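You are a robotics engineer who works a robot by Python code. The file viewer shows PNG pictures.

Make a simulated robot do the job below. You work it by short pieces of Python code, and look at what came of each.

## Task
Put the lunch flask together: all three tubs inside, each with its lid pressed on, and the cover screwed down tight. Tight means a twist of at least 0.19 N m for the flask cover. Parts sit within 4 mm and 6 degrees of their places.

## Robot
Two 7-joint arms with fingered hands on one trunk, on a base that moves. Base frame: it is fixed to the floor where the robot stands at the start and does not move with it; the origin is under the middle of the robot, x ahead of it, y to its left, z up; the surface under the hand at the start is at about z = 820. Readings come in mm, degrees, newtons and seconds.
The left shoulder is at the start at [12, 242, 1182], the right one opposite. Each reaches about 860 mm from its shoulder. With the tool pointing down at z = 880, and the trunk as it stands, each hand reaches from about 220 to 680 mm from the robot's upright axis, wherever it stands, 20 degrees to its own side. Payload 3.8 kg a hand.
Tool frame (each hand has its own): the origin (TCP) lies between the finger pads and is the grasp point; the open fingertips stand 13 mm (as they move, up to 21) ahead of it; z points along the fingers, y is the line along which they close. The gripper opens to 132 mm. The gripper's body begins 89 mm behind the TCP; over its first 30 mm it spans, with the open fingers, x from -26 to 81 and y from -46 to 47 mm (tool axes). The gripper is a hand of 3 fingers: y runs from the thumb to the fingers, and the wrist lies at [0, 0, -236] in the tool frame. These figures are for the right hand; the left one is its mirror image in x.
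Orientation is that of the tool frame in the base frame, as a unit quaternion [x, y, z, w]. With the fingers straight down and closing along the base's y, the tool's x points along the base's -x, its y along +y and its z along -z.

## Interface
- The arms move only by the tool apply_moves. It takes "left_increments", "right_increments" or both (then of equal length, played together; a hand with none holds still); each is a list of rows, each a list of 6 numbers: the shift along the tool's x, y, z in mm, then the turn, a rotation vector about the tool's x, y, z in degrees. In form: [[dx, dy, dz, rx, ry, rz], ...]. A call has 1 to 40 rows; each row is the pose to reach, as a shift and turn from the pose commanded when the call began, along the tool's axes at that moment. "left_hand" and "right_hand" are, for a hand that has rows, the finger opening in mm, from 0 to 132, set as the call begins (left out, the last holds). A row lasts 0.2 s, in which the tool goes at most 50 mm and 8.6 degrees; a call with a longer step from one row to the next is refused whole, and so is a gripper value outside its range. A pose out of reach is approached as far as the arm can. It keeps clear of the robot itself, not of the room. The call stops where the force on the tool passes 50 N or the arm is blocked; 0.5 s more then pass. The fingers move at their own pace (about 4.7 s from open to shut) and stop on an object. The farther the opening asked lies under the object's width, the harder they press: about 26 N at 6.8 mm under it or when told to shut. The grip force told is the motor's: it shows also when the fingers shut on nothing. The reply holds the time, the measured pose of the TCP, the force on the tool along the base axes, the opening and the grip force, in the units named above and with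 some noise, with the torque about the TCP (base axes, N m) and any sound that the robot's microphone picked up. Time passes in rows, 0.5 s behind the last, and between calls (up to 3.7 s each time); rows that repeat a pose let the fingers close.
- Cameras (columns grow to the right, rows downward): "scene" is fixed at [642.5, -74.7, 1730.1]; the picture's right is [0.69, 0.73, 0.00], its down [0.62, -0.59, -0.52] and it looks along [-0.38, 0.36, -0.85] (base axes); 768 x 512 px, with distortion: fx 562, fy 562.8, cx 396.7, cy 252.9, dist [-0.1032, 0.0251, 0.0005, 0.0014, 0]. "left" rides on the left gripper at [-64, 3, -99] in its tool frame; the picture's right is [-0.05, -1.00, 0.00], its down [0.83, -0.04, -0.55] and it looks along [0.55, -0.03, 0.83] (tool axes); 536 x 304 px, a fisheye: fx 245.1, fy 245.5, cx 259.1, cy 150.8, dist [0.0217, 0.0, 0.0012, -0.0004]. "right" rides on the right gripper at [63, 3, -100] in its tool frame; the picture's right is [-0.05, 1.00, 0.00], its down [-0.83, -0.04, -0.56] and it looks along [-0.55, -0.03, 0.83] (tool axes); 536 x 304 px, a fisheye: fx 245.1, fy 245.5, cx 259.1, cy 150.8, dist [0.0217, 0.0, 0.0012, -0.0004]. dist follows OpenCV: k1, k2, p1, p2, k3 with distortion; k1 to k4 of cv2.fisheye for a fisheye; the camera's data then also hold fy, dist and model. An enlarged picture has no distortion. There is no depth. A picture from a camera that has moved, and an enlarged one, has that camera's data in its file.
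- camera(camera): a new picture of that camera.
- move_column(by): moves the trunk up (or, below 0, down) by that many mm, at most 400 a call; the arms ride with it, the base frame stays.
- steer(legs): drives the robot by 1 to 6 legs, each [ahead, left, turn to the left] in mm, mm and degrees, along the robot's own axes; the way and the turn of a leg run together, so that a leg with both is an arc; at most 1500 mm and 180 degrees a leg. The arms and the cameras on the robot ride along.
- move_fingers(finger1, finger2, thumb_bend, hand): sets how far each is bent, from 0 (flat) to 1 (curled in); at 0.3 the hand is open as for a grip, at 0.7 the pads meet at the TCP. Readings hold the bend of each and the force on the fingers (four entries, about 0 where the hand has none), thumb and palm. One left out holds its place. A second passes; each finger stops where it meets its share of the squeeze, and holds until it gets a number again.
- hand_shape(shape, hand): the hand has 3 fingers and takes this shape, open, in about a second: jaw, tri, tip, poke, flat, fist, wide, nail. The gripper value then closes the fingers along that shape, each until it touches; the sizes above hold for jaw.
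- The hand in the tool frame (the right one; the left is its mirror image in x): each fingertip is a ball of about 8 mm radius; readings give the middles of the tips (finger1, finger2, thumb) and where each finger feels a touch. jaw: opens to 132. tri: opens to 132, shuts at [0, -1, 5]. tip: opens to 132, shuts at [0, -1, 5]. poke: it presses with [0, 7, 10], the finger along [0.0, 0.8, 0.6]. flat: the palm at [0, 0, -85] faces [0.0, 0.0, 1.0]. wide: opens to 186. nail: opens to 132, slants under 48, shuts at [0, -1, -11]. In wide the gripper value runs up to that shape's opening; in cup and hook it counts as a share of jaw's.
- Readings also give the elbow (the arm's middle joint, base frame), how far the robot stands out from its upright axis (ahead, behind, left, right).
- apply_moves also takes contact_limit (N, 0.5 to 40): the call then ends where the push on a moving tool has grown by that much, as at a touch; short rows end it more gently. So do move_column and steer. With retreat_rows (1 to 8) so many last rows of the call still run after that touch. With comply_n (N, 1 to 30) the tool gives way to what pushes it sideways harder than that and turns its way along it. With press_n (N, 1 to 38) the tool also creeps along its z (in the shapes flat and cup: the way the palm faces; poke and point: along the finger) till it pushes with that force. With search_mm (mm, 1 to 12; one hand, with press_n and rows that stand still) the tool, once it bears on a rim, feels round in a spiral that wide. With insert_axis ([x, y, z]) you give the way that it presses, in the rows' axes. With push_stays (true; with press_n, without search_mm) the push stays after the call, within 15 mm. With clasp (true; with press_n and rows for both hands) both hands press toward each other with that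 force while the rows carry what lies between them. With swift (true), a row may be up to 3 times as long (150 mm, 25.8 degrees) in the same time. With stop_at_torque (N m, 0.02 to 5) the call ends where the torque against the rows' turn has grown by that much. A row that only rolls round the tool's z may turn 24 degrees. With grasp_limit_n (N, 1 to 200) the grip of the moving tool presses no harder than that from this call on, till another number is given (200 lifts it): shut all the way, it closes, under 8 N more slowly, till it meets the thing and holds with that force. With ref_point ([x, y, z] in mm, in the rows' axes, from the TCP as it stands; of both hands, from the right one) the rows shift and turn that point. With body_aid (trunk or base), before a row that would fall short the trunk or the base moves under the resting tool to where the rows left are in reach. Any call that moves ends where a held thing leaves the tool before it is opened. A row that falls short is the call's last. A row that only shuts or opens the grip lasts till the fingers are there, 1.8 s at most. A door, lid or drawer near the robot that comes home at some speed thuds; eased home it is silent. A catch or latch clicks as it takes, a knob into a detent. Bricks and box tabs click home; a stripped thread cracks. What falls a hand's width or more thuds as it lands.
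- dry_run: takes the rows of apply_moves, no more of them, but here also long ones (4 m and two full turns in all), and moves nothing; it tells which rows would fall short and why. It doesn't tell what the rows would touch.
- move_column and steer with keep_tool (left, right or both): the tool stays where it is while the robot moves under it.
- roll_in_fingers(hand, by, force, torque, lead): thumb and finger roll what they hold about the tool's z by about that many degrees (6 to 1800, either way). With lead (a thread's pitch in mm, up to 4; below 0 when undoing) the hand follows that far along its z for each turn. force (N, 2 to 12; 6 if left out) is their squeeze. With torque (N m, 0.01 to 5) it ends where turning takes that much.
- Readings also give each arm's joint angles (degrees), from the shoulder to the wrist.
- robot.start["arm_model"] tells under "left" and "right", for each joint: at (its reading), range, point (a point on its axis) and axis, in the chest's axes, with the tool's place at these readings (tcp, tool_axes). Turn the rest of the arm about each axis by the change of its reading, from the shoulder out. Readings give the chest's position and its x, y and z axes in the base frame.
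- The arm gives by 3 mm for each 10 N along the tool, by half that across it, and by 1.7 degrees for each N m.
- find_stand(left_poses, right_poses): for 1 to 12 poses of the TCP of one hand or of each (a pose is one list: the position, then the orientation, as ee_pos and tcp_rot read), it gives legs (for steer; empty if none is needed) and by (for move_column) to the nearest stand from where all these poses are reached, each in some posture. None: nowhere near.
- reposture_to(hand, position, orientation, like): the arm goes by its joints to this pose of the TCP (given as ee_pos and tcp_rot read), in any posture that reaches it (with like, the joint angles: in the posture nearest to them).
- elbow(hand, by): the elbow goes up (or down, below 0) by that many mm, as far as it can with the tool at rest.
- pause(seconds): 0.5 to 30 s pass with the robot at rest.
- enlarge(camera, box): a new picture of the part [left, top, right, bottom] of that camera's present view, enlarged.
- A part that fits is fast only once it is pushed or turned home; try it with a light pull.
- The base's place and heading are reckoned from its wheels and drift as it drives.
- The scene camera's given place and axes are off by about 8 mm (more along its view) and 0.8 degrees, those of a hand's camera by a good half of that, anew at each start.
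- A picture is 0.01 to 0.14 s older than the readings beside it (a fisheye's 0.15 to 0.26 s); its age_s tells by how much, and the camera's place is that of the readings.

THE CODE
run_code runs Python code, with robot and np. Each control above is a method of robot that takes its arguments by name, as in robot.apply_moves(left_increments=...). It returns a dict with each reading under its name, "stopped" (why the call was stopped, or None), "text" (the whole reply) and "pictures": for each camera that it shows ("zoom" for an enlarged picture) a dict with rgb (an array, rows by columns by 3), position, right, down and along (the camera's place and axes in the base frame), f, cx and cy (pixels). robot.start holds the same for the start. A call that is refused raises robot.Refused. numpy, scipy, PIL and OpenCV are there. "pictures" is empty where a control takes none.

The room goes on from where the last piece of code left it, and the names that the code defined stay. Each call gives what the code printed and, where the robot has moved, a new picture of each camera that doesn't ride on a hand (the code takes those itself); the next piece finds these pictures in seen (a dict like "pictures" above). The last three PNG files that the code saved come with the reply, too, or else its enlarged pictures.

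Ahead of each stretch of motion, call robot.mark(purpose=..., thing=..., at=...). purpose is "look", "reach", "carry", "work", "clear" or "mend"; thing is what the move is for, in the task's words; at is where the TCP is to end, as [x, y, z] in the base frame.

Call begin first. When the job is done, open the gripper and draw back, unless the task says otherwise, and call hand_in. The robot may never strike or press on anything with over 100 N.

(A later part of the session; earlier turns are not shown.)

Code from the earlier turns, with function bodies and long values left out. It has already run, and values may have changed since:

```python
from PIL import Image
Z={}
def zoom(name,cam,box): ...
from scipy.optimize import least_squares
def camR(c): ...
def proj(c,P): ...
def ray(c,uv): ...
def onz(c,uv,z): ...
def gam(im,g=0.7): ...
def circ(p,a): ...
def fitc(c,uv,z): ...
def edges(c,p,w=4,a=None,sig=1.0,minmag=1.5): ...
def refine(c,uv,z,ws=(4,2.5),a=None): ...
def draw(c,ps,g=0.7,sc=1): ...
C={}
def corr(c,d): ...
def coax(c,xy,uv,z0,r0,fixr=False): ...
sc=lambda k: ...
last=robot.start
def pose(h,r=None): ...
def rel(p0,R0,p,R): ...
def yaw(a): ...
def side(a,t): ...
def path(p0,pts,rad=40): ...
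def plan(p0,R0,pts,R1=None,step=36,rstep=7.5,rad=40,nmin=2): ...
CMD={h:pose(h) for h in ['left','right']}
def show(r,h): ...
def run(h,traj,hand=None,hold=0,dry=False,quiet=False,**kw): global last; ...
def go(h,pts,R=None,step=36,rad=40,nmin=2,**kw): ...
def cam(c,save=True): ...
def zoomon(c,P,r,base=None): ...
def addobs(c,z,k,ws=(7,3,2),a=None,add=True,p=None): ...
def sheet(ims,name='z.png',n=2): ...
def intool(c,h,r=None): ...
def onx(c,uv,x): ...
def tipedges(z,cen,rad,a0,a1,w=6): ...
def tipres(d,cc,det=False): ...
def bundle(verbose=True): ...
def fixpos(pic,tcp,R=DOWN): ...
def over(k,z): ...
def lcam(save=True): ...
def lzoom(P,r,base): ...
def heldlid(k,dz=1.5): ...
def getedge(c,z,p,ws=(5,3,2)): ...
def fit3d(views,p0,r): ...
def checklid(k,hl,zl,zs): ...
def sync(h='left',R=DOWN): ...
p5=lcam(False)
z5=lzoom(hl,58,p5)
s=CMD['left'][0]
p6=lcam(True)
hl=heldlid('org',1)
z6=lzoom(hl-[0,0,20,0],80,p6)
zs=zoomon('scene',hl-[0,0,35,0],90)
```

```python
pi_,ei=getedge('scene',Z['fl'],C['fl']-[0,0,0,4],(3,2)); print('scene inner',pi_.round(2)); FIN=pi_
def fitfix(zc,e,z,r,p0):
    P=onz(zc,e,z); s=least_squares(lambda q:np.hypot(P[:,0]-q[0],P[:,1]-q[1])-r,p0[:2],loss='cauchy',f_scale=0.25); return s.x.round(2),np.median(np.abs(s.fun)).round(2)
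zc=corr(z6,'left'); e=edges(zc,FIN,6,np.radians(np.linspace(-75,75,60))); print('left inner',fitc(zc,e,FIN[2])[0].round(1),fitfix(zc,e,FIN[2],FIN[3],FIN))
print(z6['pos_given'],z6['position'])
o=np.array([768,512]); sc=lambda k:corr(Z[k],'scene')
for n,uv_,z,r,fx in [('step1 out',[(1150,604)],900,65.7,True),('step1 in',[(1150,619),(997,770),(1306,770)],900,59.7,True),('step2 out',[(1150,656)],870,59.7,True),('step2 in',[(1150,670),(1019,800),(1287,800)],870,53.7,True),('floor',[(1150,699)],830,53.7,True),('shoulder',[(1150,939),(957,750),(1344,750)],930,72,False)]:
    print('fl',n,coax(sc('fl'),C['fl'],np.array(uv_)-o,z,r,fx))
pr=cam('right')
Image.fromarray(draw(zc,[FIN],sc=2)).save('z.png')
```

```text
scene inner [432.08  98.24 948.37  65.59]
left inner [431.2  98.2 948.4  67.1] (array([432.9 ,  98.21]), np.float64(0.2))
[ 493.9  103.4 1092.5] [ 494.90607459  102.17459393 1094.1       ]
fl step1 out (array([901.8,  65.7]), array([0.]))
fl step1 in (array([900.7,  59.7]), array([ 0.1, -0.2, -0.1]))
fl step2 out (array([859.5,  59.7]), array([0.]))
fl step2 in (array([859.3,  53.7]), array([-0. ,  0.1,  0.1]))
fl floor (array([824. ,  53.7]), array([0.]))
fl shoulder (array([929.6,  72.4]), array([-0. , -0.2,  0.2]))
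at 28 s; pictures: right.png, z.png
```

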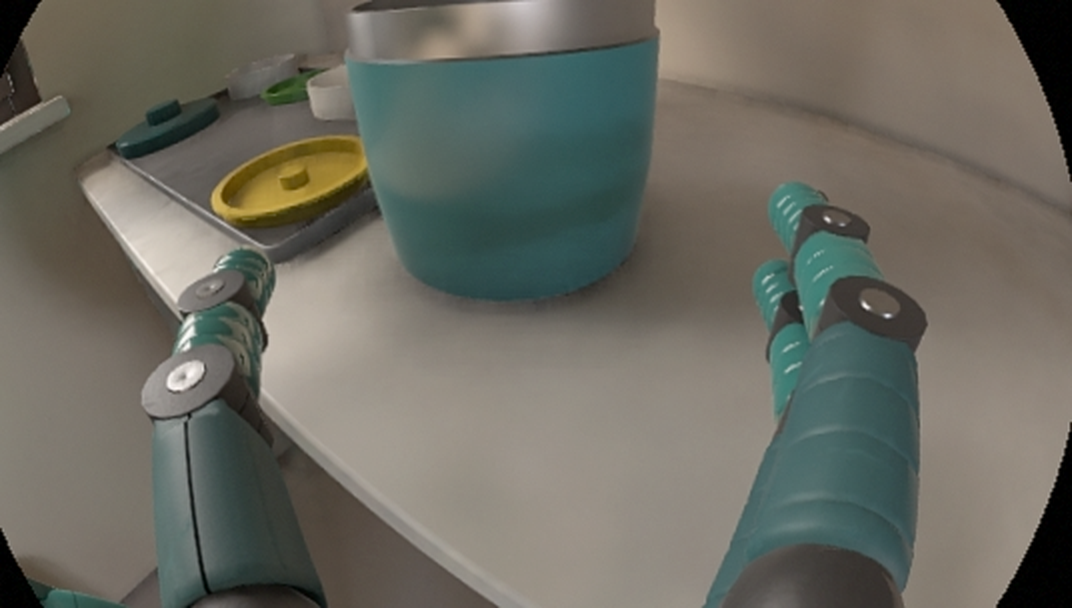

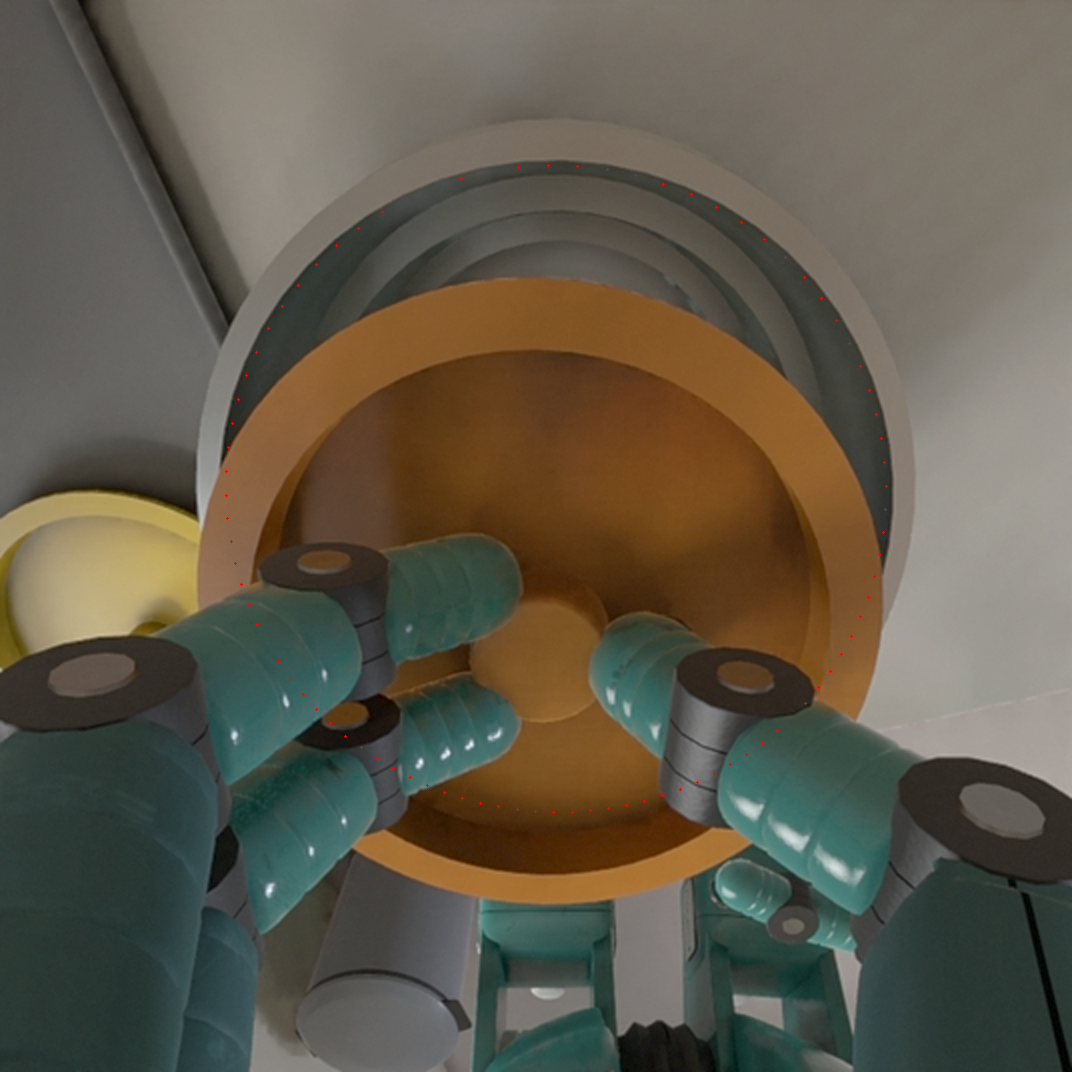

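```python
sync(); s=CMD['left'][0]; t=s+[-0.8,-1.7,0]
go('left',[[t[0],t[1],905]],step=22,quiet=True)
p7=lcam(False); hl=heldlid('org',1); z7=lzoom(hl,70,p7); zs=zoomon('scene',hl+[0,0,15,0],90)
print(last['left_ee_pos'],last['left_force'])
pl,el=getedge('left',z7,hl); lid3=fit3d([(corr(z7,'left'),el)],hl,C['org'][3]); print(lid3)
zc=corr(z7,'left'); st=np.array([432.1,98.2,900.7,59.7]); e=edges(zc,st,8,np.radians(np.linspace(-80,80,60))); print('step',fitc(zc,e,st[2])[0].round(1),fitfix(zc,e,st[2],st[3],st),'lid',pl.round(1))
sheet([draw(zc,[hl,st]),draw(corr(zs,'scene'),[hl,C['fl']])])
```

```text
[431.3, 97.1, 904.9] [-0.7, 0.5, -0.4]
(array([432.33,  98.41, 904.35,   0.67,   1.07]), np.float64(0.04))
step [430.8  98.9 900.7  61.7] (array([432.8 ,  99.49]), np.float64(0.15)) lid [431.7  98.2 903.9  52.1]
at 29 s; pictures: scene, z.png
```

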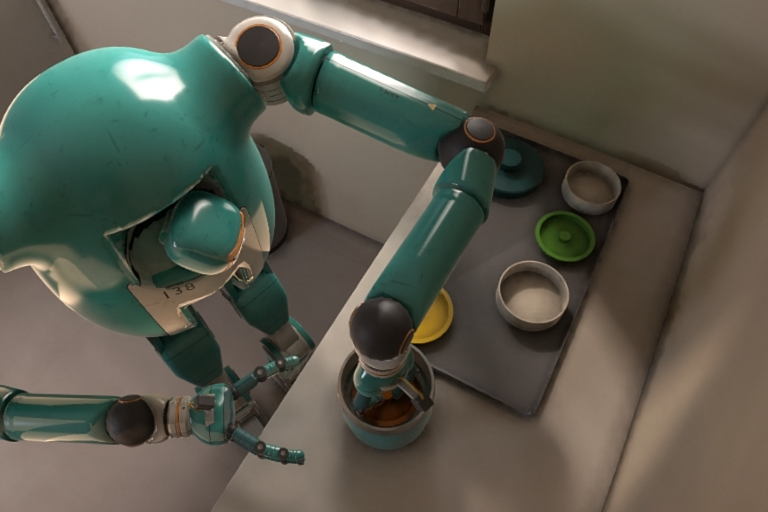

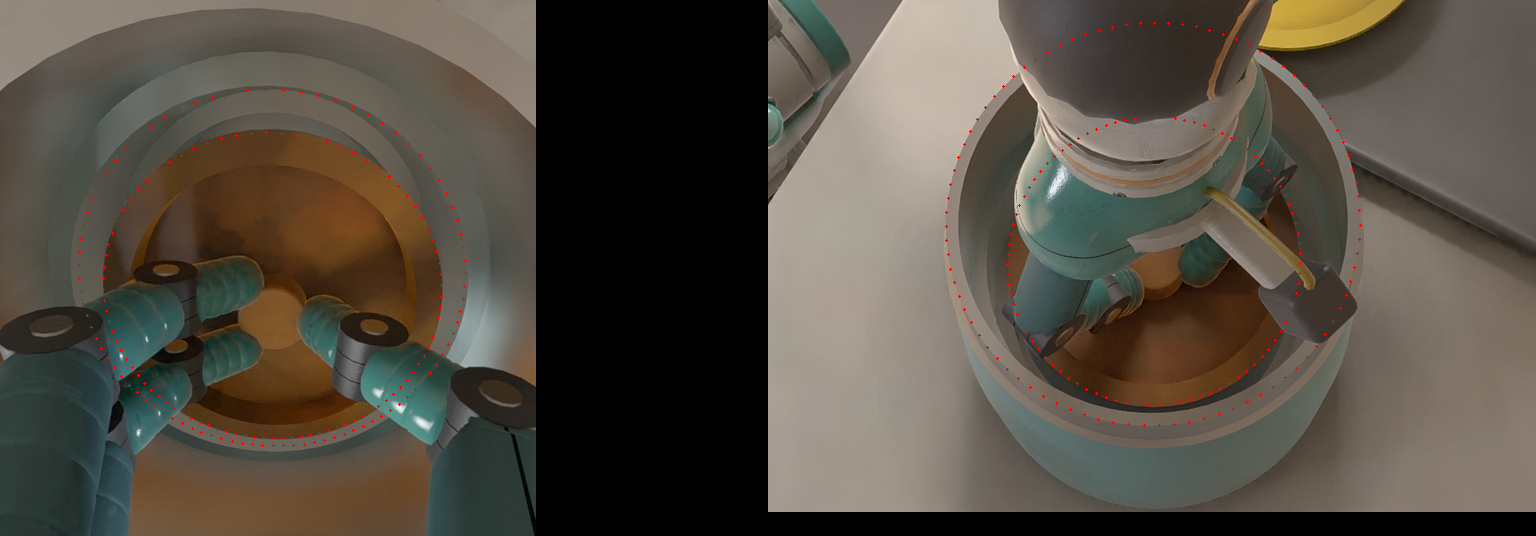

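```python
t=CMD['left'][0]+[0.4,1.0,0]
go('left',[[t[0],t[1],900],[t[0],t[1],857]],step=4.5,rad=2,contact_limit=4)
p8=lcam(True); zs=zoomon('scene',C['fl'],90); Image.fromarray(draw(corr(zs,'scene'),[C['fl']])).save('z.png')
zr=robot.enlarge(camera='right',box=[160,0,350,50])['pictures']['zoom']; Image.fromarray(gam(zr['rgb'])).save('r.png')
```

```text
t 32.2 stopped stopped in row 11 (left hand): the force on the tool changed by as much as was asked; the commanded pose now lies on the row's line, as far along as the tool got
   ee_pos [430.8, 98.7, 869.6]
   tcp_rot [0.001, 1.0, 0.001, 0.001]
   force [0.4, 0.6, 1.1]
   ft_torque [0.03, -0.06, 0.0]
   gripper_width 14.0
   gripper_force 26.2
   finger forces [14.3, 11.7, 0.1, 0.0, 23.9, 0.0]
   fingertips [[-12.1, 12.8, 5.3], [12.6, 12.1, 4.1], [-0.4, -14.2, 3.1]]
   joint angles [73.9, 43.1, -68.2, 101.1, -103.1, 88.4, -18.4]
   elbow [311.1, 372.0, 1120.2]
  > left_touch: [[-8.4, 8.4, 6.2], [8.7, 8.1, 4.2], [0.6, -8.5, 3.2]]
  > left joints allow a turn about the tool's z of: [150.0, -200.0]
  > stopped in row 11 (left hand): the force on the tool changed by as much as was asked; the commanded pose now lies on the row's line, as far along as the tool got
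at 32 s; pictures: scene, left.png, z.png, r.png
```

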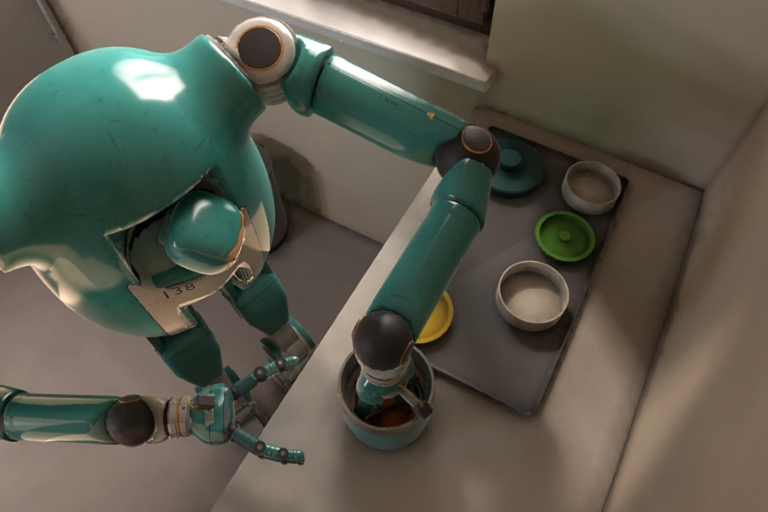

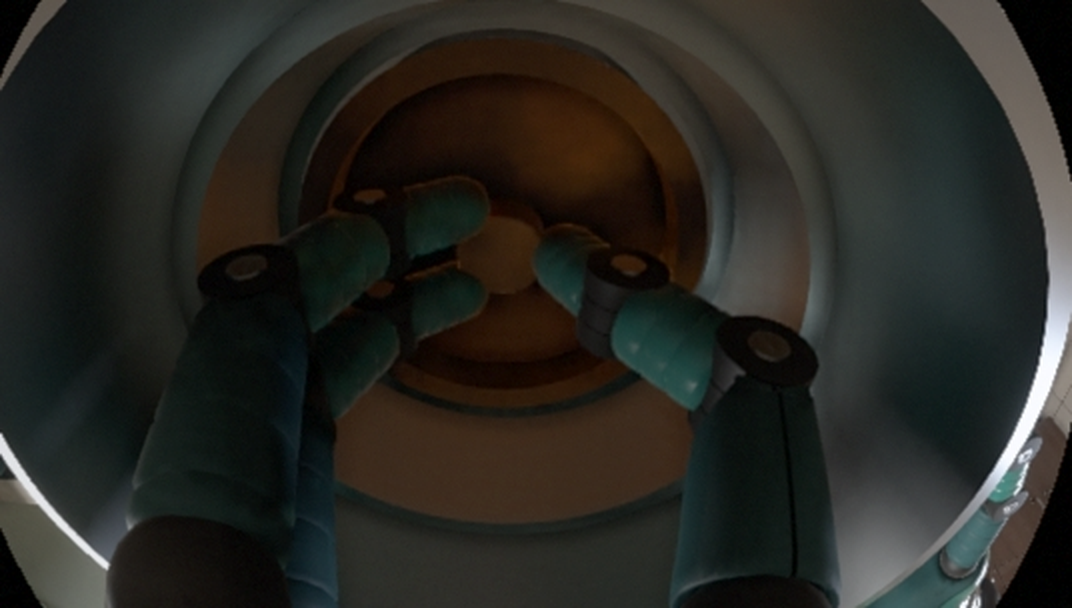

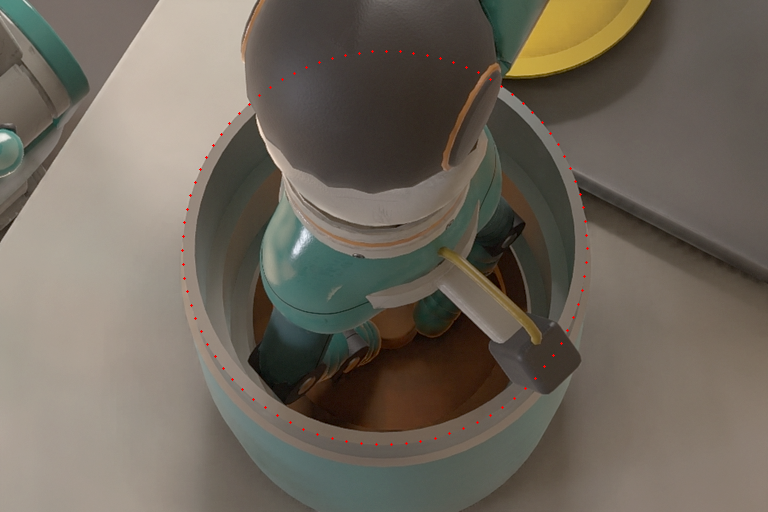

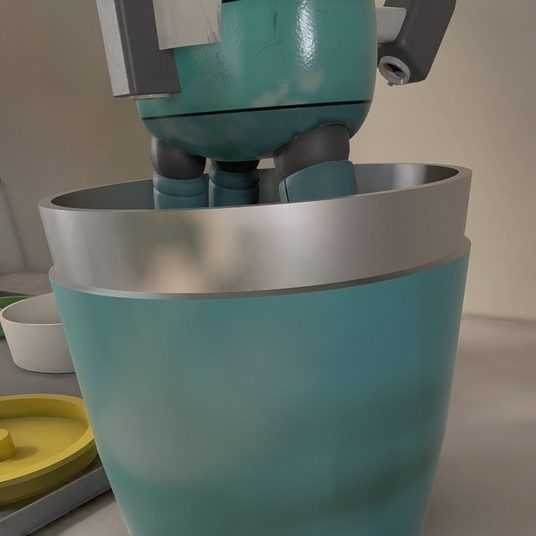

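```python
print('tubS bottom (left, oblique)',coax(corr(Z['L1tubS'],'left'),C['tubS'][:2]+[0,0],[(1370-1072,2)],825,50.2,True), 'rim',coax(corr(Z['L1tubS'],'left'),C['tubS'],[(1320-1072,123)],859,50.2,True))
print('yel plug bottom',coax(corr(Z['L1yel'],'left'),C['yel'],[(810-536,85)],825,59.5,True),'top',coax(corr(Z['L1yel'],'left'),C['yel'],[(810-536,107)],838,63.7,True))
rc=corr(pr,'right')
print('flask bottom',coax(rc,C['fl'],np.array([(520,301)])/2,820,72.4,True),'shoulder',coax(corr(zr,'right'),C['fl'],[(200,297),(350,281)],930,72.4,True),'rim',coax(corr(zr,'right'),C['fl'],[(200,209),(350,196)],948,69.7,True))
print('tubL',coax(corr(zr,'right'),C['tubL'],[(45,373)],825,62.1,True),coax(corr(zr,'right'),C['tubL'],[(40,325)],859,62.1,True))
zc=corr(z6,'left')
Image.fromarray(draw(corr(Z['flask'],'scene'),[[432.1,98.2,z,53.7] for z in (828,818)],g=0.5,sc=2)).save('z.png')
zr2=robot.enlarge(camera='right',box=[50,25,190,120])['pictures']['zoom']; Image.fromarray(gam(zr2['rgb'])).resize((1072,1072)).save('r.png')
```

```text
tubS bottom (left, oblique) (array([823.3,  50.2]), array([0.])) rim (array([857.7,  50.2]), array([0.]))
yel plug bottom (array([823.9,  59.5]), array([0.])) top (array([836.4,  63.7]), array([0.]))
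flask bottom (array([830.1,  72.4]), array([0.])) shoulder (array([933.9,  72.4]), array([ 1.9, -2. ])) rim (array([951.9,  69.7]), array([ 0.8, -0.9]))
tubL (array([829.1,  62.1]), array([0.])) (array([863.6,  62.1]), array([0.]))
at 32 s; pictures: z.png, r.png
```

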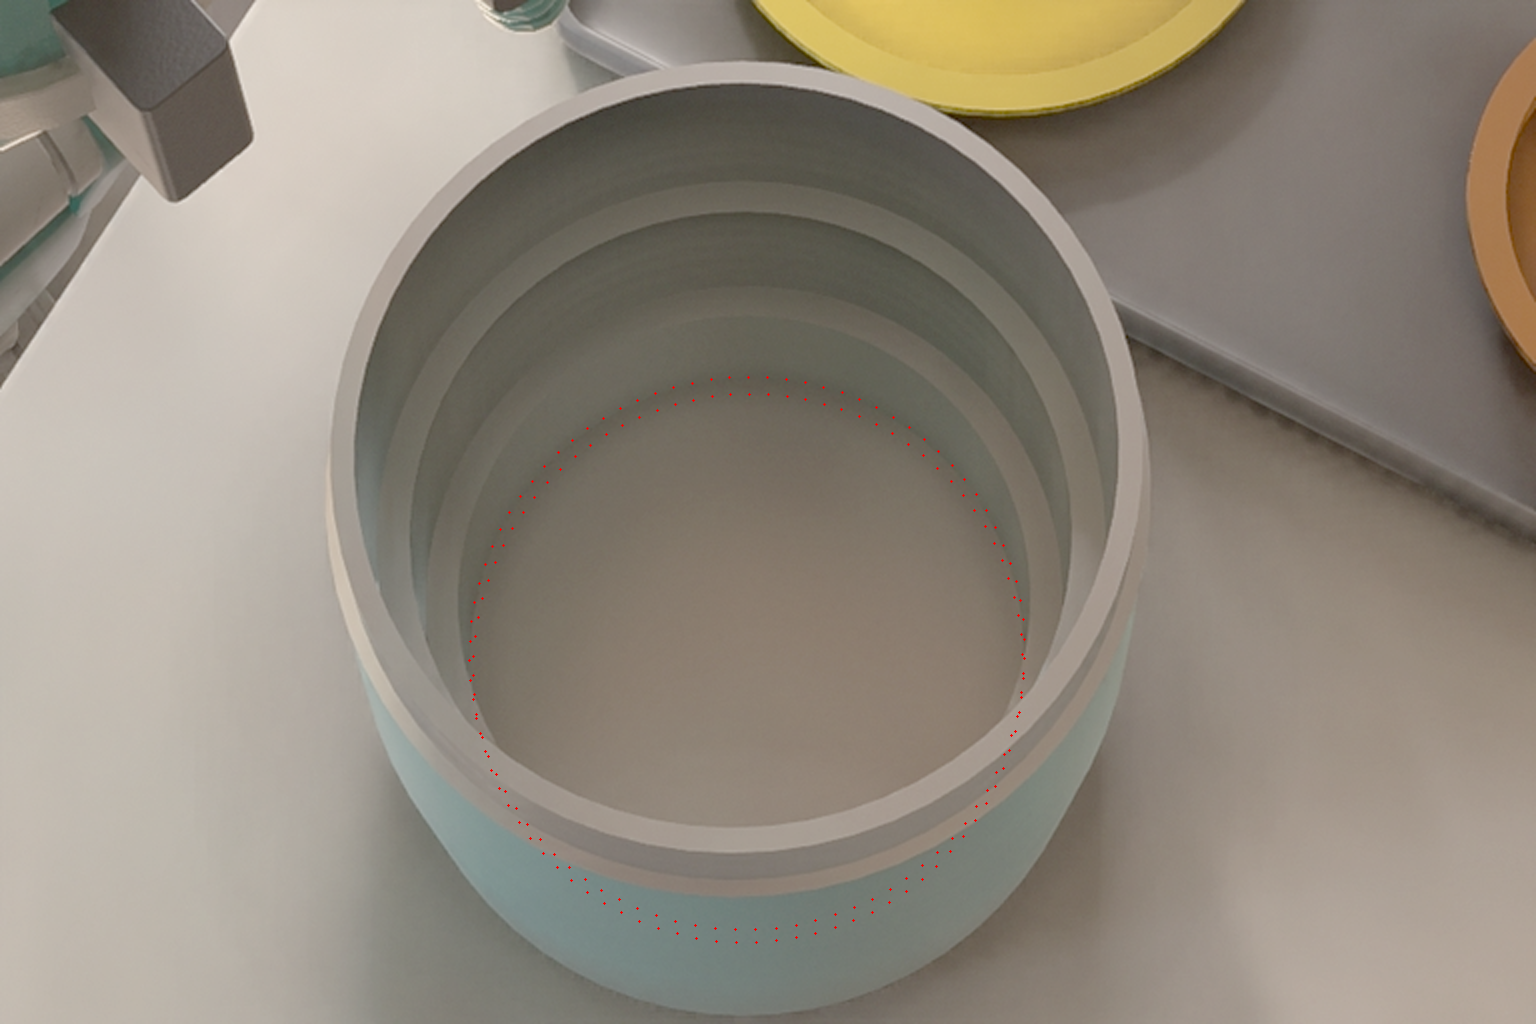

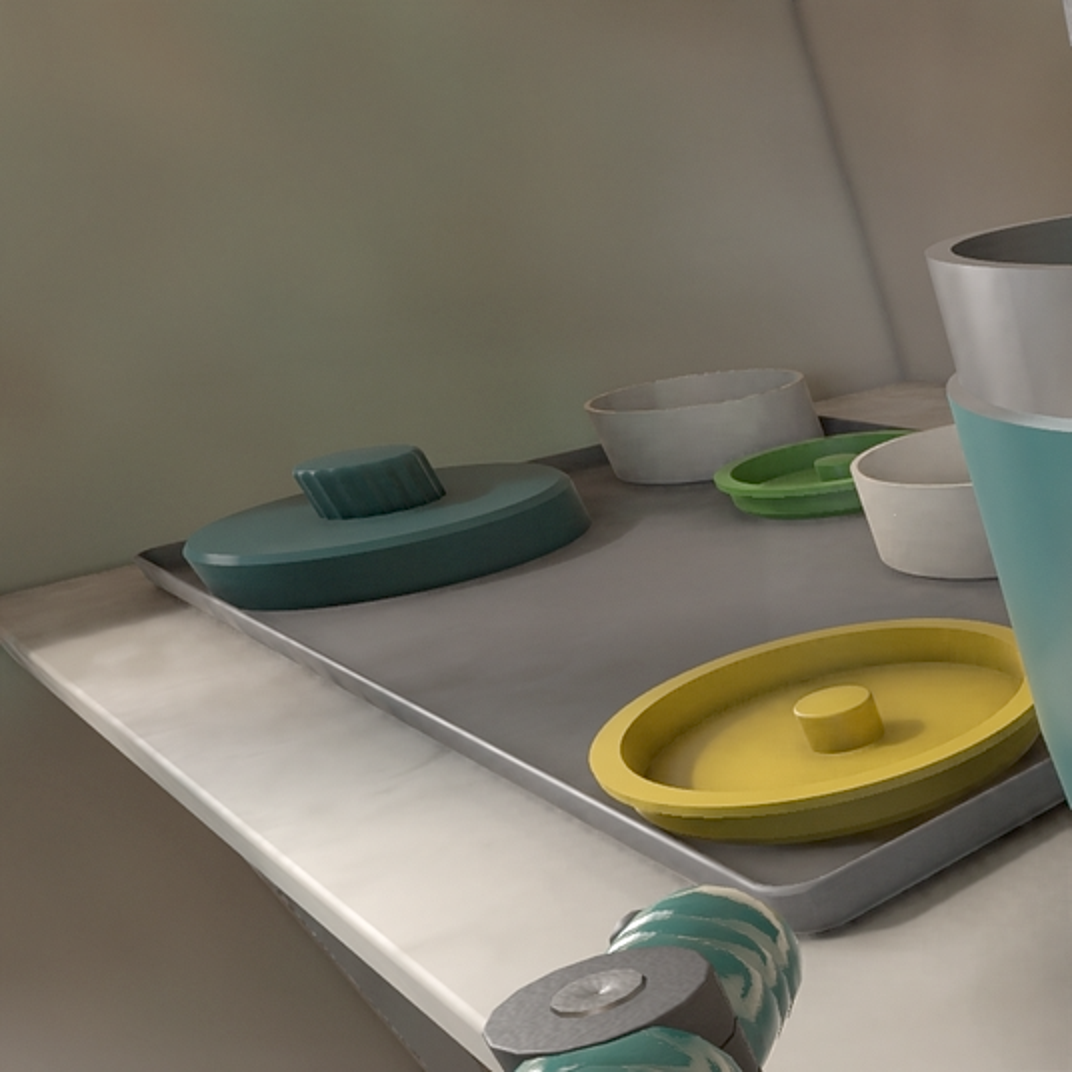

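```python
sync(); s=CMD['left'][0]
robot.mark(purpose='clear',thing='small tub with its lid',at=[431,99,985])
tr=[CMD['left']]*3+plan(*CMD['left'],[[s[0],s[1],985]],step=30)
run('left',tr,hand=24,quiet=True); print(last['stopped'],last['left_ee_pos'],last['left_gripper_width'],last['left_finger forces'],[l for l in last['text'].split('\n') if 'heard' in l])
assert not last['stopped']
p9=lcam(False); z9=lzoom(C['fl'],78,p9)
LID=np.array([0.0,1.2])
robot.mark(purpose='reach',thing='green lid (middle tub)',at=over('grn',841).round(0).tolist())
sync()
go('left',[[428,260,995],over('grn',960),over('grn',880)],rad=[80,70],hand=30)
p10=lcam(True); z10=lzoom(C['grn'],62,p10)
pg,eg=getedge('left',z10,C['grn']); print(pg.round(1),C['grn'].round(1),fit3d([(corr(z10,'left'),eg)],C['grn'],C['grn'][3]))
zs=zoomon('scene',C['fl'],90); print(getedge('scene',zs,FIN,(3,2))[0].round(2))
sheet([draw(corr(z9,'left'),[[432.5,98.5,868.5,51.6]]),draw(corr(z10,'left'),[pg]),draw(corr(zs,'scene'),[FIN])],n=3)
```

```text
None [432.7, 99.4, 983.7] 24.3 [0.0, 0.1, 0.0, 0.0, 0.1, 0.0] []
t 38.9 stopped None
   ee_pos [419.5, 566.3, 883.4]
   tcp_rot [0.001, 1.0, 0.0, 0.0]
   force [0.6, 0.0, 0.3]
   ft_torque [0.04, 0.0, -0.03]
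   gripper_width 30.2
   gripper_force 0.0
   finger forces [0.0, 0.0, 0.0, 0.0, 0.0, 0.0]
   fingertips [[-12.6, 22.5, 4.7], [12.0, 22.7, 4.7], [-0.3, -24.3, 4.3]]
   joint angles [50.8, 88.1, -57.2, 77.6, -83.6, 74.8, -88.6]
   elbow [129.3, 540.6, 1193.2]
  > left joints allow a turn about the tool's z of: [80.0, -260.0]
[420.1 568.7 838.5  58.5] [421.8 568.3 838.5  57.7] (array([420.92, 568.63, 840.59,   0.07,  -0.02]), np.float64(0.02))
[432.08  98.27 948.37  65.59]
at 39 s; pictures: scene, left.png
```

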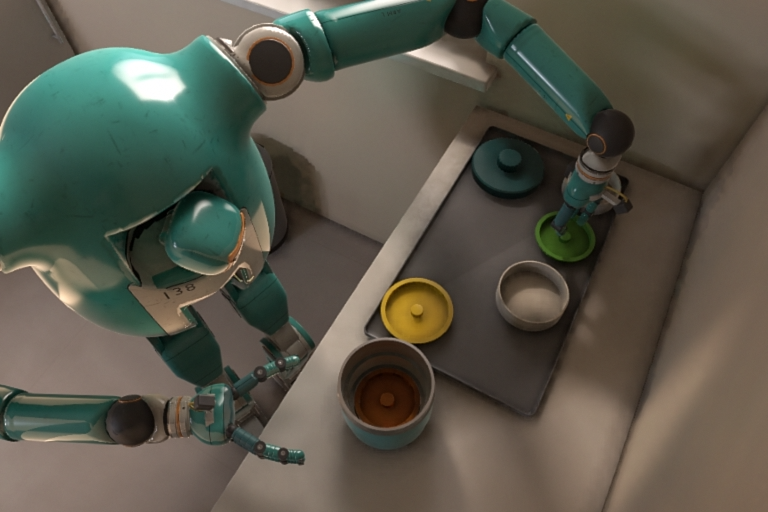

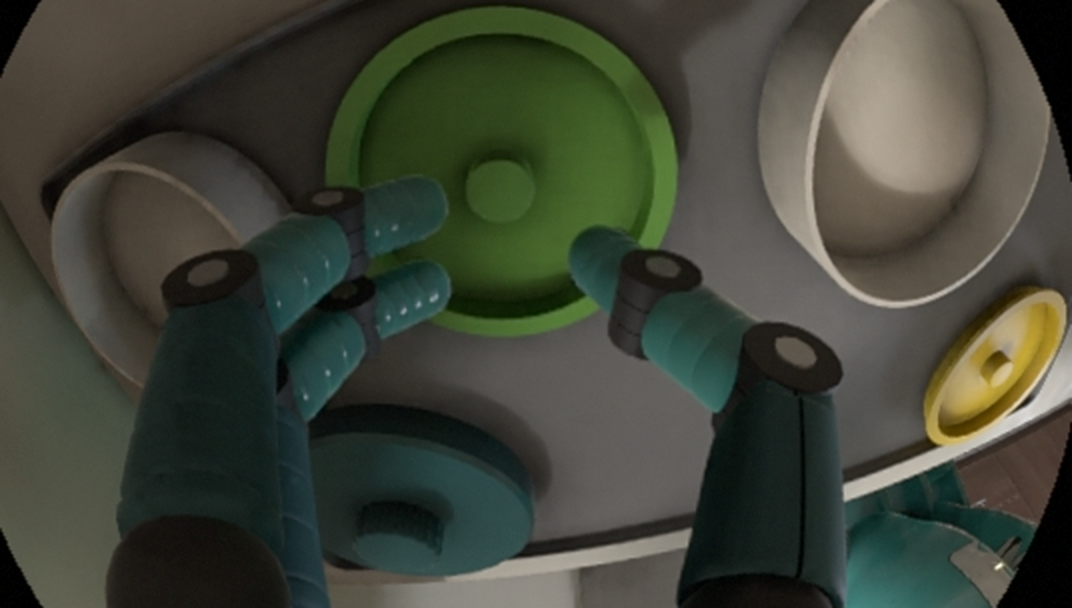

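```python
def heard(): return [l for l in last['text'].split('\n') if 'heard' in l]
def pick(dx,dy,zt=841):
    sync(); t=CMD['left'][0]+[dx,dy,0]
    go('left',[[t[0],t[1],zt+12]],step=22,quiet=True)
    go('left',[[t[0],t[1],zt-7]],step=2.5,contact_limit=3,quiet=True)
    print(last['stopped'],last['left_ee_pos'],last.get('left_touch'))
    assert last['stopped'] and abs(last['left_ee_pos'][2]-zt)<3.5
    sync(); run('left',[CMD['left']]*4,hand=0,press_n=2)
for k in ['tubM','cov','tubL']:
    Z['L10'+k]=lzoom(C[k],C[k][3]+6,p10)
pick(0.4,1.2)
p11=lcam(True)
```

```text
stopped in row 7 (left hand): the force on the tool changed by as much as was asked; the commanded pose now lies on the row's line, as far along as the tool got [420.5, 566.3, 841.9] [None, None, [-0.7, -26.3, 13.4]]
t 44.6 stopped None
   ee_pos [421.0, 567.5, 841.6]
   tcp_rot [0.001, 1.0, 0.001, 0.0]
   force [0.5, 0.8, 1.5]
   ft_torque [0.07, -0.01, 0.01]
   gripper_width 15.4
   gripper_force 25.8
   finger forces [12.7, 10.1, 0.1, 0.1, 21.8, 0.0]
   fingertips [[-11.4, 13.6, 4.0], [12.5, 13.2, 3.8], [0.2, -13.7, 2.7]]
   joint angles [48.3, 84.5, -58.2, 74.7, -85.2, 70.9, -89.2]
   elbow [140.2, 540.1, 1172.9]
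  > left_mean force: [-0.32, -0.27, 2.97]
  > left_touch: [[-8.0, 11.2, 5.0], [7.9, 10.6, 3.6], [0.0, -7.8, 3.3]]
  > right_mean force: [0.27, 0.02, 0.29]
  > left joints allow a turn about the tool's z of: [80.0, -260.0]
at 45 s; pictures: scene, left.png
```

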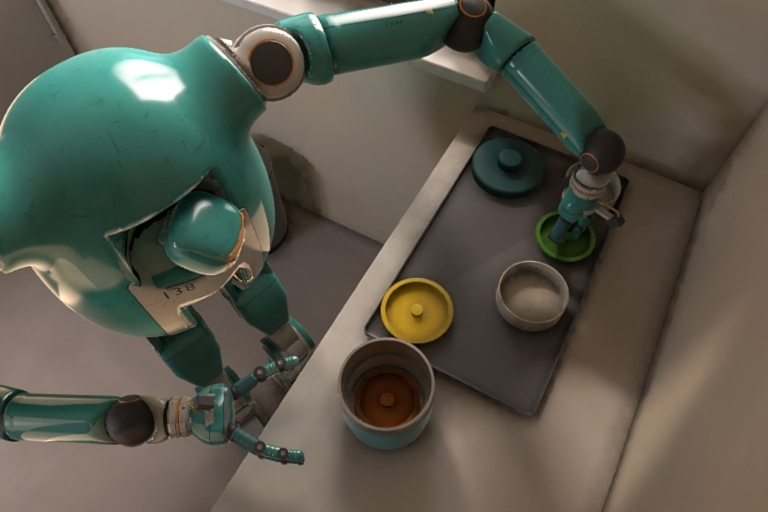

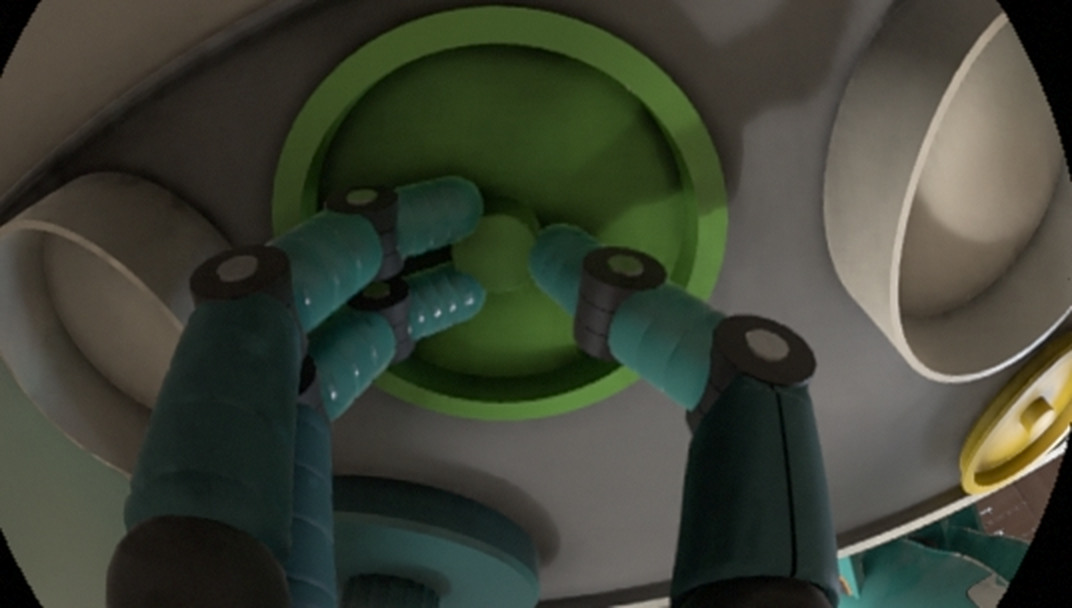

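```python
LID=np.array([-0.4,2.0])
robot.mark(purpose='carry',thing='green lid (middle tub)',at=over('tubM',864).round(0).tolist())
sync(); s=CMD['left'][0]
go('left',[[s[0],s[1],905],over('tubM',905),over('tubM',885)],rad=[22,25],step=26)
p12=lcam(False); hl=heldlid('grn',0.7); z12=lzoom(hl,64,p12); zs=zoomon('scene',[*hl[:2],865],78)
checklid('grn',hl,z12,zs); print(C['tubM'].round(1), getedge('scene',zs,C['tubM'],(2,1.5))[0].round(1)); print(z12['pos_given'],z12['position'])
print('tubM by left',getedge('left',Z['L10tubM'],C['tubM'],(5,3,2))[0].round(1))
sheet([draw(corr(z12,'left'),[hl,C['tubM']]),draw(corr(zs,'scene'),[hl,C['tubM']])])
Image.fromarray(draw(corr(Z['L10tubM'],'left'),[C['tubM']])).save('m.png')
```

```text
t 47.0 stopped None
   ee_pos [385.3, 695.6, 883.1]
   tcp_rot [0.001, 1.0, 0.0, 0.0]
   force [0.2, -0.3, 0.3]
   ft_torque [0.02, -0.01, 0.0]
   gripper_width 15.3
   gripper_force 25.8
   finger forces [11.7, 10.1, 0.1, 0.0, 22.0, 0.0]
   fingertips [[-11.5, 14.7, 5.6], [12.5, 13.2, 3.8], [0.2, -13.7, 2.7]]
   joint angles [48.1, 85.7, -55.3, 49.5, -78.5, 77.5, -115.9]
   elbow [137.6, 544.6, 1180.6]
  > left_touch: [[-8.1, 10.8, 4.9], [8.2, 10.4, 4.2], [0.3, -8.0, 3.7]]
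  > left joints allow a turn about the tool's z of: [50.0, -290.0]
pred [385.7 697.6 882.4  57.7] left [386.4 697.2 882.4  58. ] 96 scene [386.3 697.3 882.4  57.5] 80
3d left (array([386.81, 697.44, 882.55,   0.61,   0.77]), np.float64(0.02)) both (array([386.51, 697.16, 882.69,   0.14,   0.3 ]), np.float64(0.11))
[385.7 697.9 859.4  56.1] [385.7 698.  859.4  56.1]
[448.3 699.6 983. ] [448.00607459 698.57459393 983.2       ]
tubM by left [384.1 698.9 859.4  56.6]
at 47 s; pictures: scene, z.png, m.png
```

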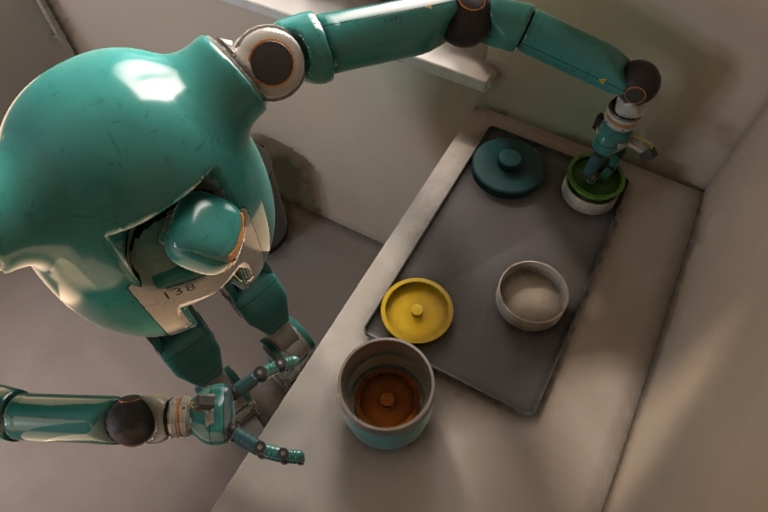

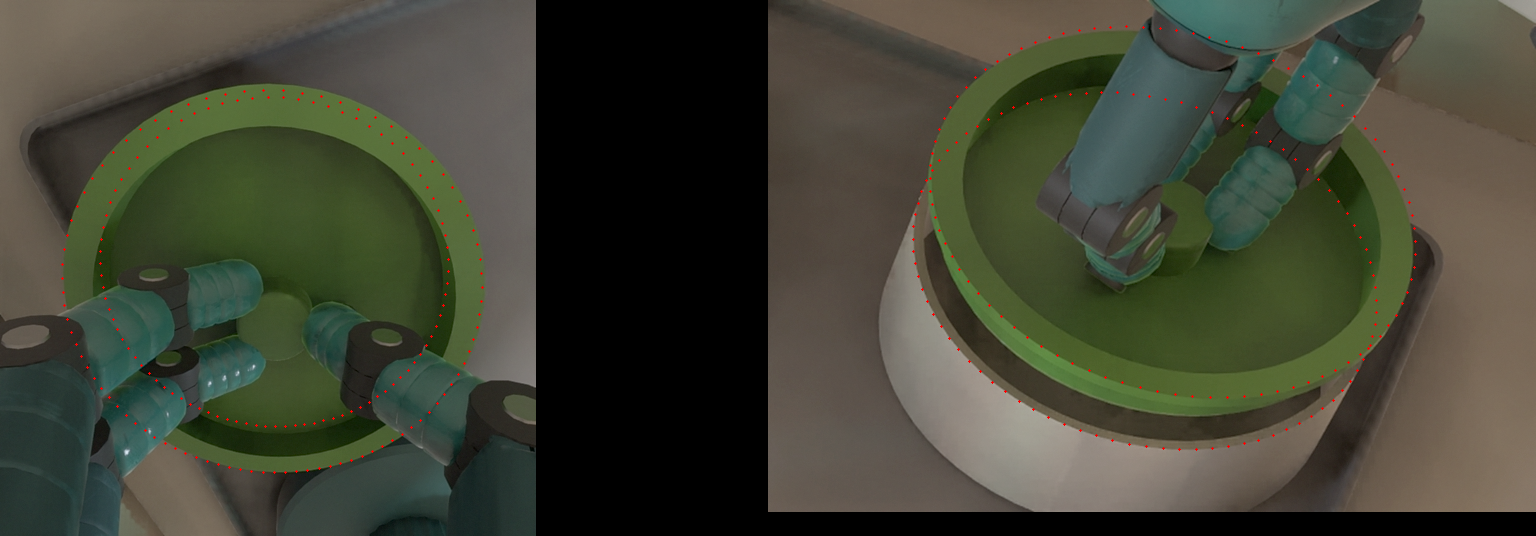

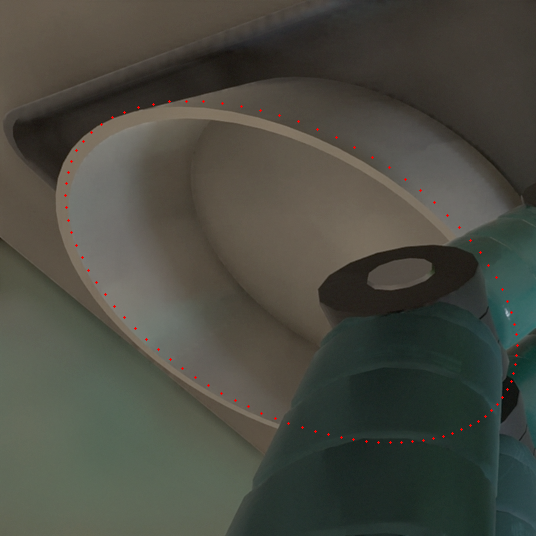

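```python
def seat(k,tub,name,dx,dy):
    sync(); t=CMD['left'][0]+[dx,dy,0]
    go('left',[[t[0],t[1],878],[t[0],t[1],859]],step=3,rad=2,contact_limit=6,quiet=True)
    print(last['stopped'],last['left_ee_pos'],last['left_force'],heard())
    assert last['left_ee_pos'][2]<868.5
    robot.mark(purpose='work',thing=name,at=over(tub,864).round(0).tolist())
    sync(); run('left',[CMD['left']]*8,press_n=30)
    zs=zoomon('scene',[*C[tub][:2],855],80); Image.fromarray(draw(corr(zs,'scene'),[heldlid(k)])).save('z.png')
seat('grn','tubM','green lid (middle tub)',-0.6,0.2)
```

```text
stopped in row 11 (left hand): the force on the tool changed by as much as was asked; the commanded pose now lies on the row's line, as far along as the tool got [384.2, 695.4, 865.3] [0.1, -0.2, 0.5] []
t 51.4 stopped None
   ee_pos [384.5, 696.5, 863.3]
   tcp_rot [0.0, 1.0, 0.002, 0.004]
   force [-1.9, -3.6, 27.5]
   ft_torque [-0.03, 0.06, -0.01]
   gripper_width 17.1
   gripper_force 26.3
   finger forces [19.3, 14.8, 0.0, 0.0, 39.7, 0.1]
   fingertips [[-11.8, 13.8, 3.5], [12.5, 13.2, 3.8], [-0.2, -13.4, 2.6]]
   joint angles [46.9, 83.5, -55.3, 47.1, -78.6, 75.3, -116.9]
   elbow [138.8, 541.7, 1169.0]
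  > left_mean force: [-1.33, -2.05, 22.94]
  > left_touch: [[-8.1, 11.2, 6.3], [8.2, 10.4, 6.5], [0.7, -11.6, 5.8]]
  > right_mean force: [-0.04, -0.11, -0.23]
  > left joints allow a turn about the tool's z of: [50.0, -290.0]
  > heard: snap
at 51 s; pictures: scene, z.png
```

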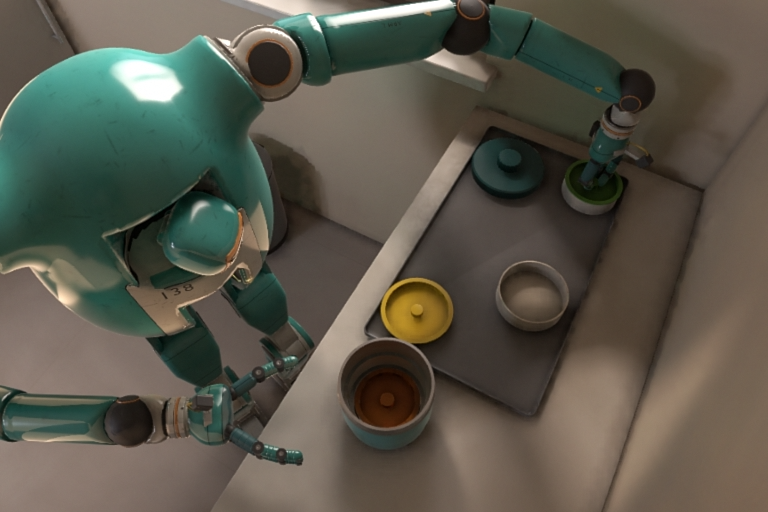

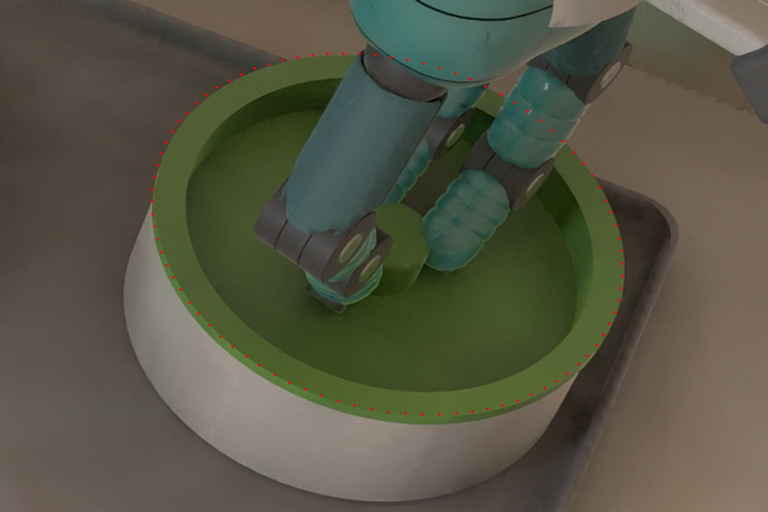

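```python
robot.mark(purpose='carry',thing='middle tub with its lid',at=over('fl',906).round(0).tolist())
sync(); s=CMD['left'][0]
go('left',[s+[0,0,45]],step=14)
p13=lcam(False); hl=heldlid('grn',0.7); z13=lzoom(hl,64,p13); zs=zoomon('scene',hl-[0,0,15,0],80)
checklid('grn',hl,z13,zs)
sheet([draw(corr(z13,'left'),[hl]),draw(corr(zs,'scene'),[hl,hl-[0,0,36.5,1.4]])])
```

```text
t 53.6 stopped None
   ee_pos [384.2, 696.2, 892.9]
   tcp_rot [0.0, 1.0, -0.001, 0.001]
   force [0.6, 0.0, -0.4]
   ft_torque [0.01, -0.04, 0.02]
   gripper_width 16.5
   gripper_force 25.9
   finger forces [12.2, 11.1, 0.0, 0.0, 23.2, 0.1]
   fingertips [[-11.8, 13.8, 3.5], [12.5, 13.2, 3.8], [-0.2, -13.4, 2.6]]
   joint angles [48.4, 86.7, -54.8, 50.4, -78.6, 78.4, -115.5]
   elbow [131.6, 544.7, 1183.4]
  > left_touch: [[-7.8, 10.7, 3.0], [7.6, 9.0, 4.1], [0.2, -9.0, 3.2]]
  > left joints allow a turn about the tool's z of: [50.0, -290.0]
pred [384.6 698.2 892.2  57.7] left [384.8 698.1 892.2  58.3] 87 scene [385.5 696.9 892.2  57.7] 74
3d left (array([385.54, 698.45, 892.84,   0.52,   0.95]), np.float64(0.04)) both (array([385.55, 698.31, 892.06,   1.02,   1.52]), np.float64(0.16))
at 54 s; pictures: scene, z.png
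```

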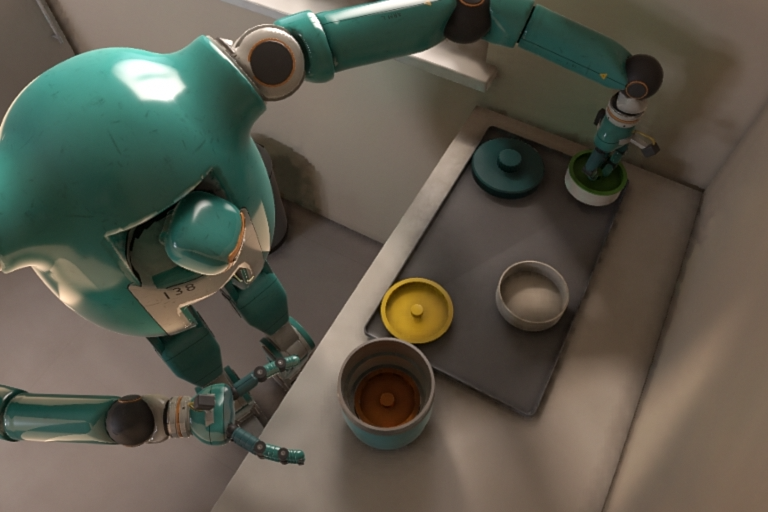

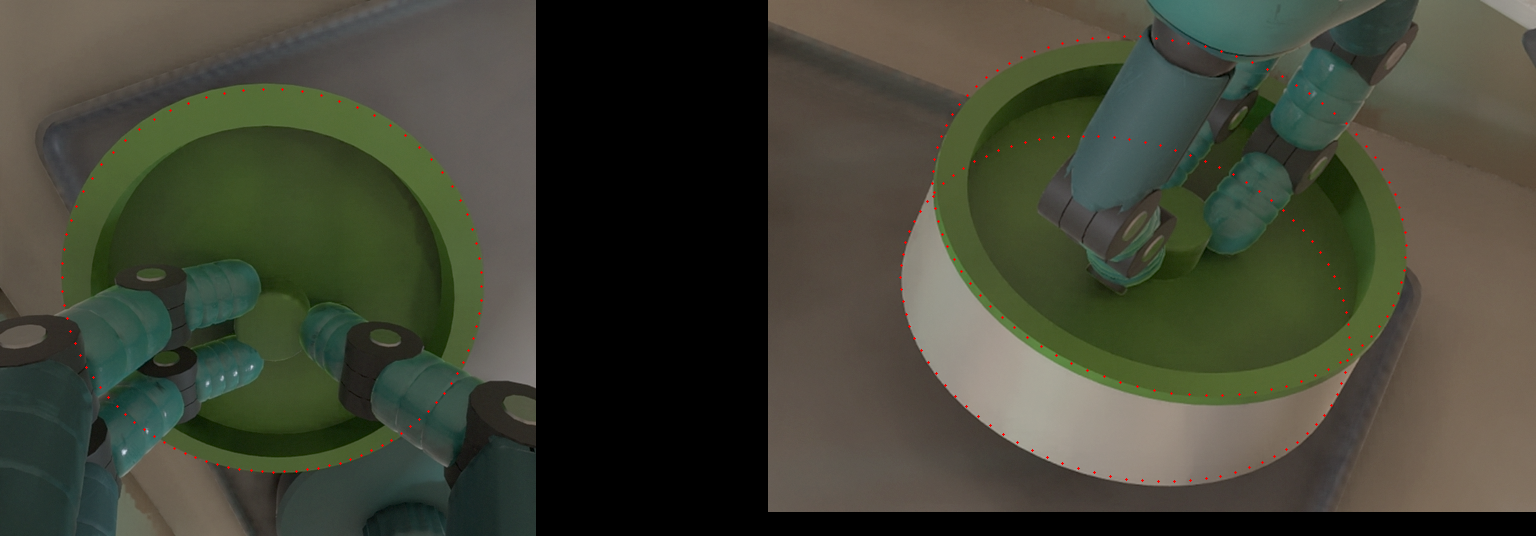

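```python
sync(); s=CMD['left'][0]
go('left',[[400,500,1028],[431.5,96.8,1028],[431.5,96.8,1000]],rad=[150,24],step=34,quiet=True)
print(last['stopped'],last['left_ee_pos'],last['left_gripper_width'],heard())
assert not last['stopped'] and np.hypot(last['left_ee_pos'][0]-431.5,last['left_ee_pos'][1]-96.8)<5 and last['left_gripper_width']>12
sync(); go('left',[[431.5,96.8,952]],step=20)
def instep(k):
    p=lcam(False); hl=heldlid(k,0.7); z=lzoom(hl,76,p); zs=zoomon('scene',C['fl'],90)
    checklid(k,hl,z,zs); zc=corr(z,'left')
    st=np.array([432.3,98.7,951.3,65.6]); e=edges(zc,st,7,np.radians(np.linspace(-80,80,60))); pf=fitc(zc,e,st[2])[0]; print('rim',pf.round(1),fitfix(zc,e,st[2],st[3],st))
    print('scene flask',getedge('scene',zs,C['fl'],(3,2))[0].round(1))
    sheet([draw(zc,[hl,pf]),draw(corr(zs,'scene'),[hl,C['fl']])])
instep('grn')
```

```text
None [430.5, 94.3, 997.5] 15.6 []
t 60.3 stopped None
   ee_pos [432.1, 98.6, 953.5]
   tcp_rot [0.0, 1.0, -0.001, 0.0]
   force [0.1, 0.3, -0.5]
   ft_torque [-0.01, 0.02, 0.0]
   gripper_width 15.6
   gripper_force 25.6
   finger forces [12.0, 11.0, 0.0, 0.0, 25.2, 0.0]
   fingertips [[-11.8, 13.8, 3.5], [12.5, 13.2, 3.8], [-0.4, -14.0, 2.7]]
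   joint angles [82.5, 46.6, -64.5, 103.8, -93.5, 94.1, -16.8]
   elbow [317.3, 373.2, 1169.7]
  > left_touch: [[-8.7, 10.5, 4.3], [8.3, 8.7, 4.8], [0.3, -9.2, 4.3]]
  > left joints allow a turn about the tool's z of: [150.0, -190.0]
pred [432.5 100.6 952.8  57.7] left [432.6 100.6 952.8  58.2] 93 scene [433.9  99.6 952.8  57.6] 80
3d left (array([433.28, 100.78, 953.3 ,   0.61,   0.62]), np.float64(0.04)) both (array([433.39, 100.02, 952.18,   1.91,   0.06]), np.float64(0.14))
rim [434.6  99.1 951.3  62.9] (array([431.75,  98.47]), np.float64(0.29))
scene flask [432.1  98.3 948.4  69.7]
at 60 s; pictures: scene, z.png
```

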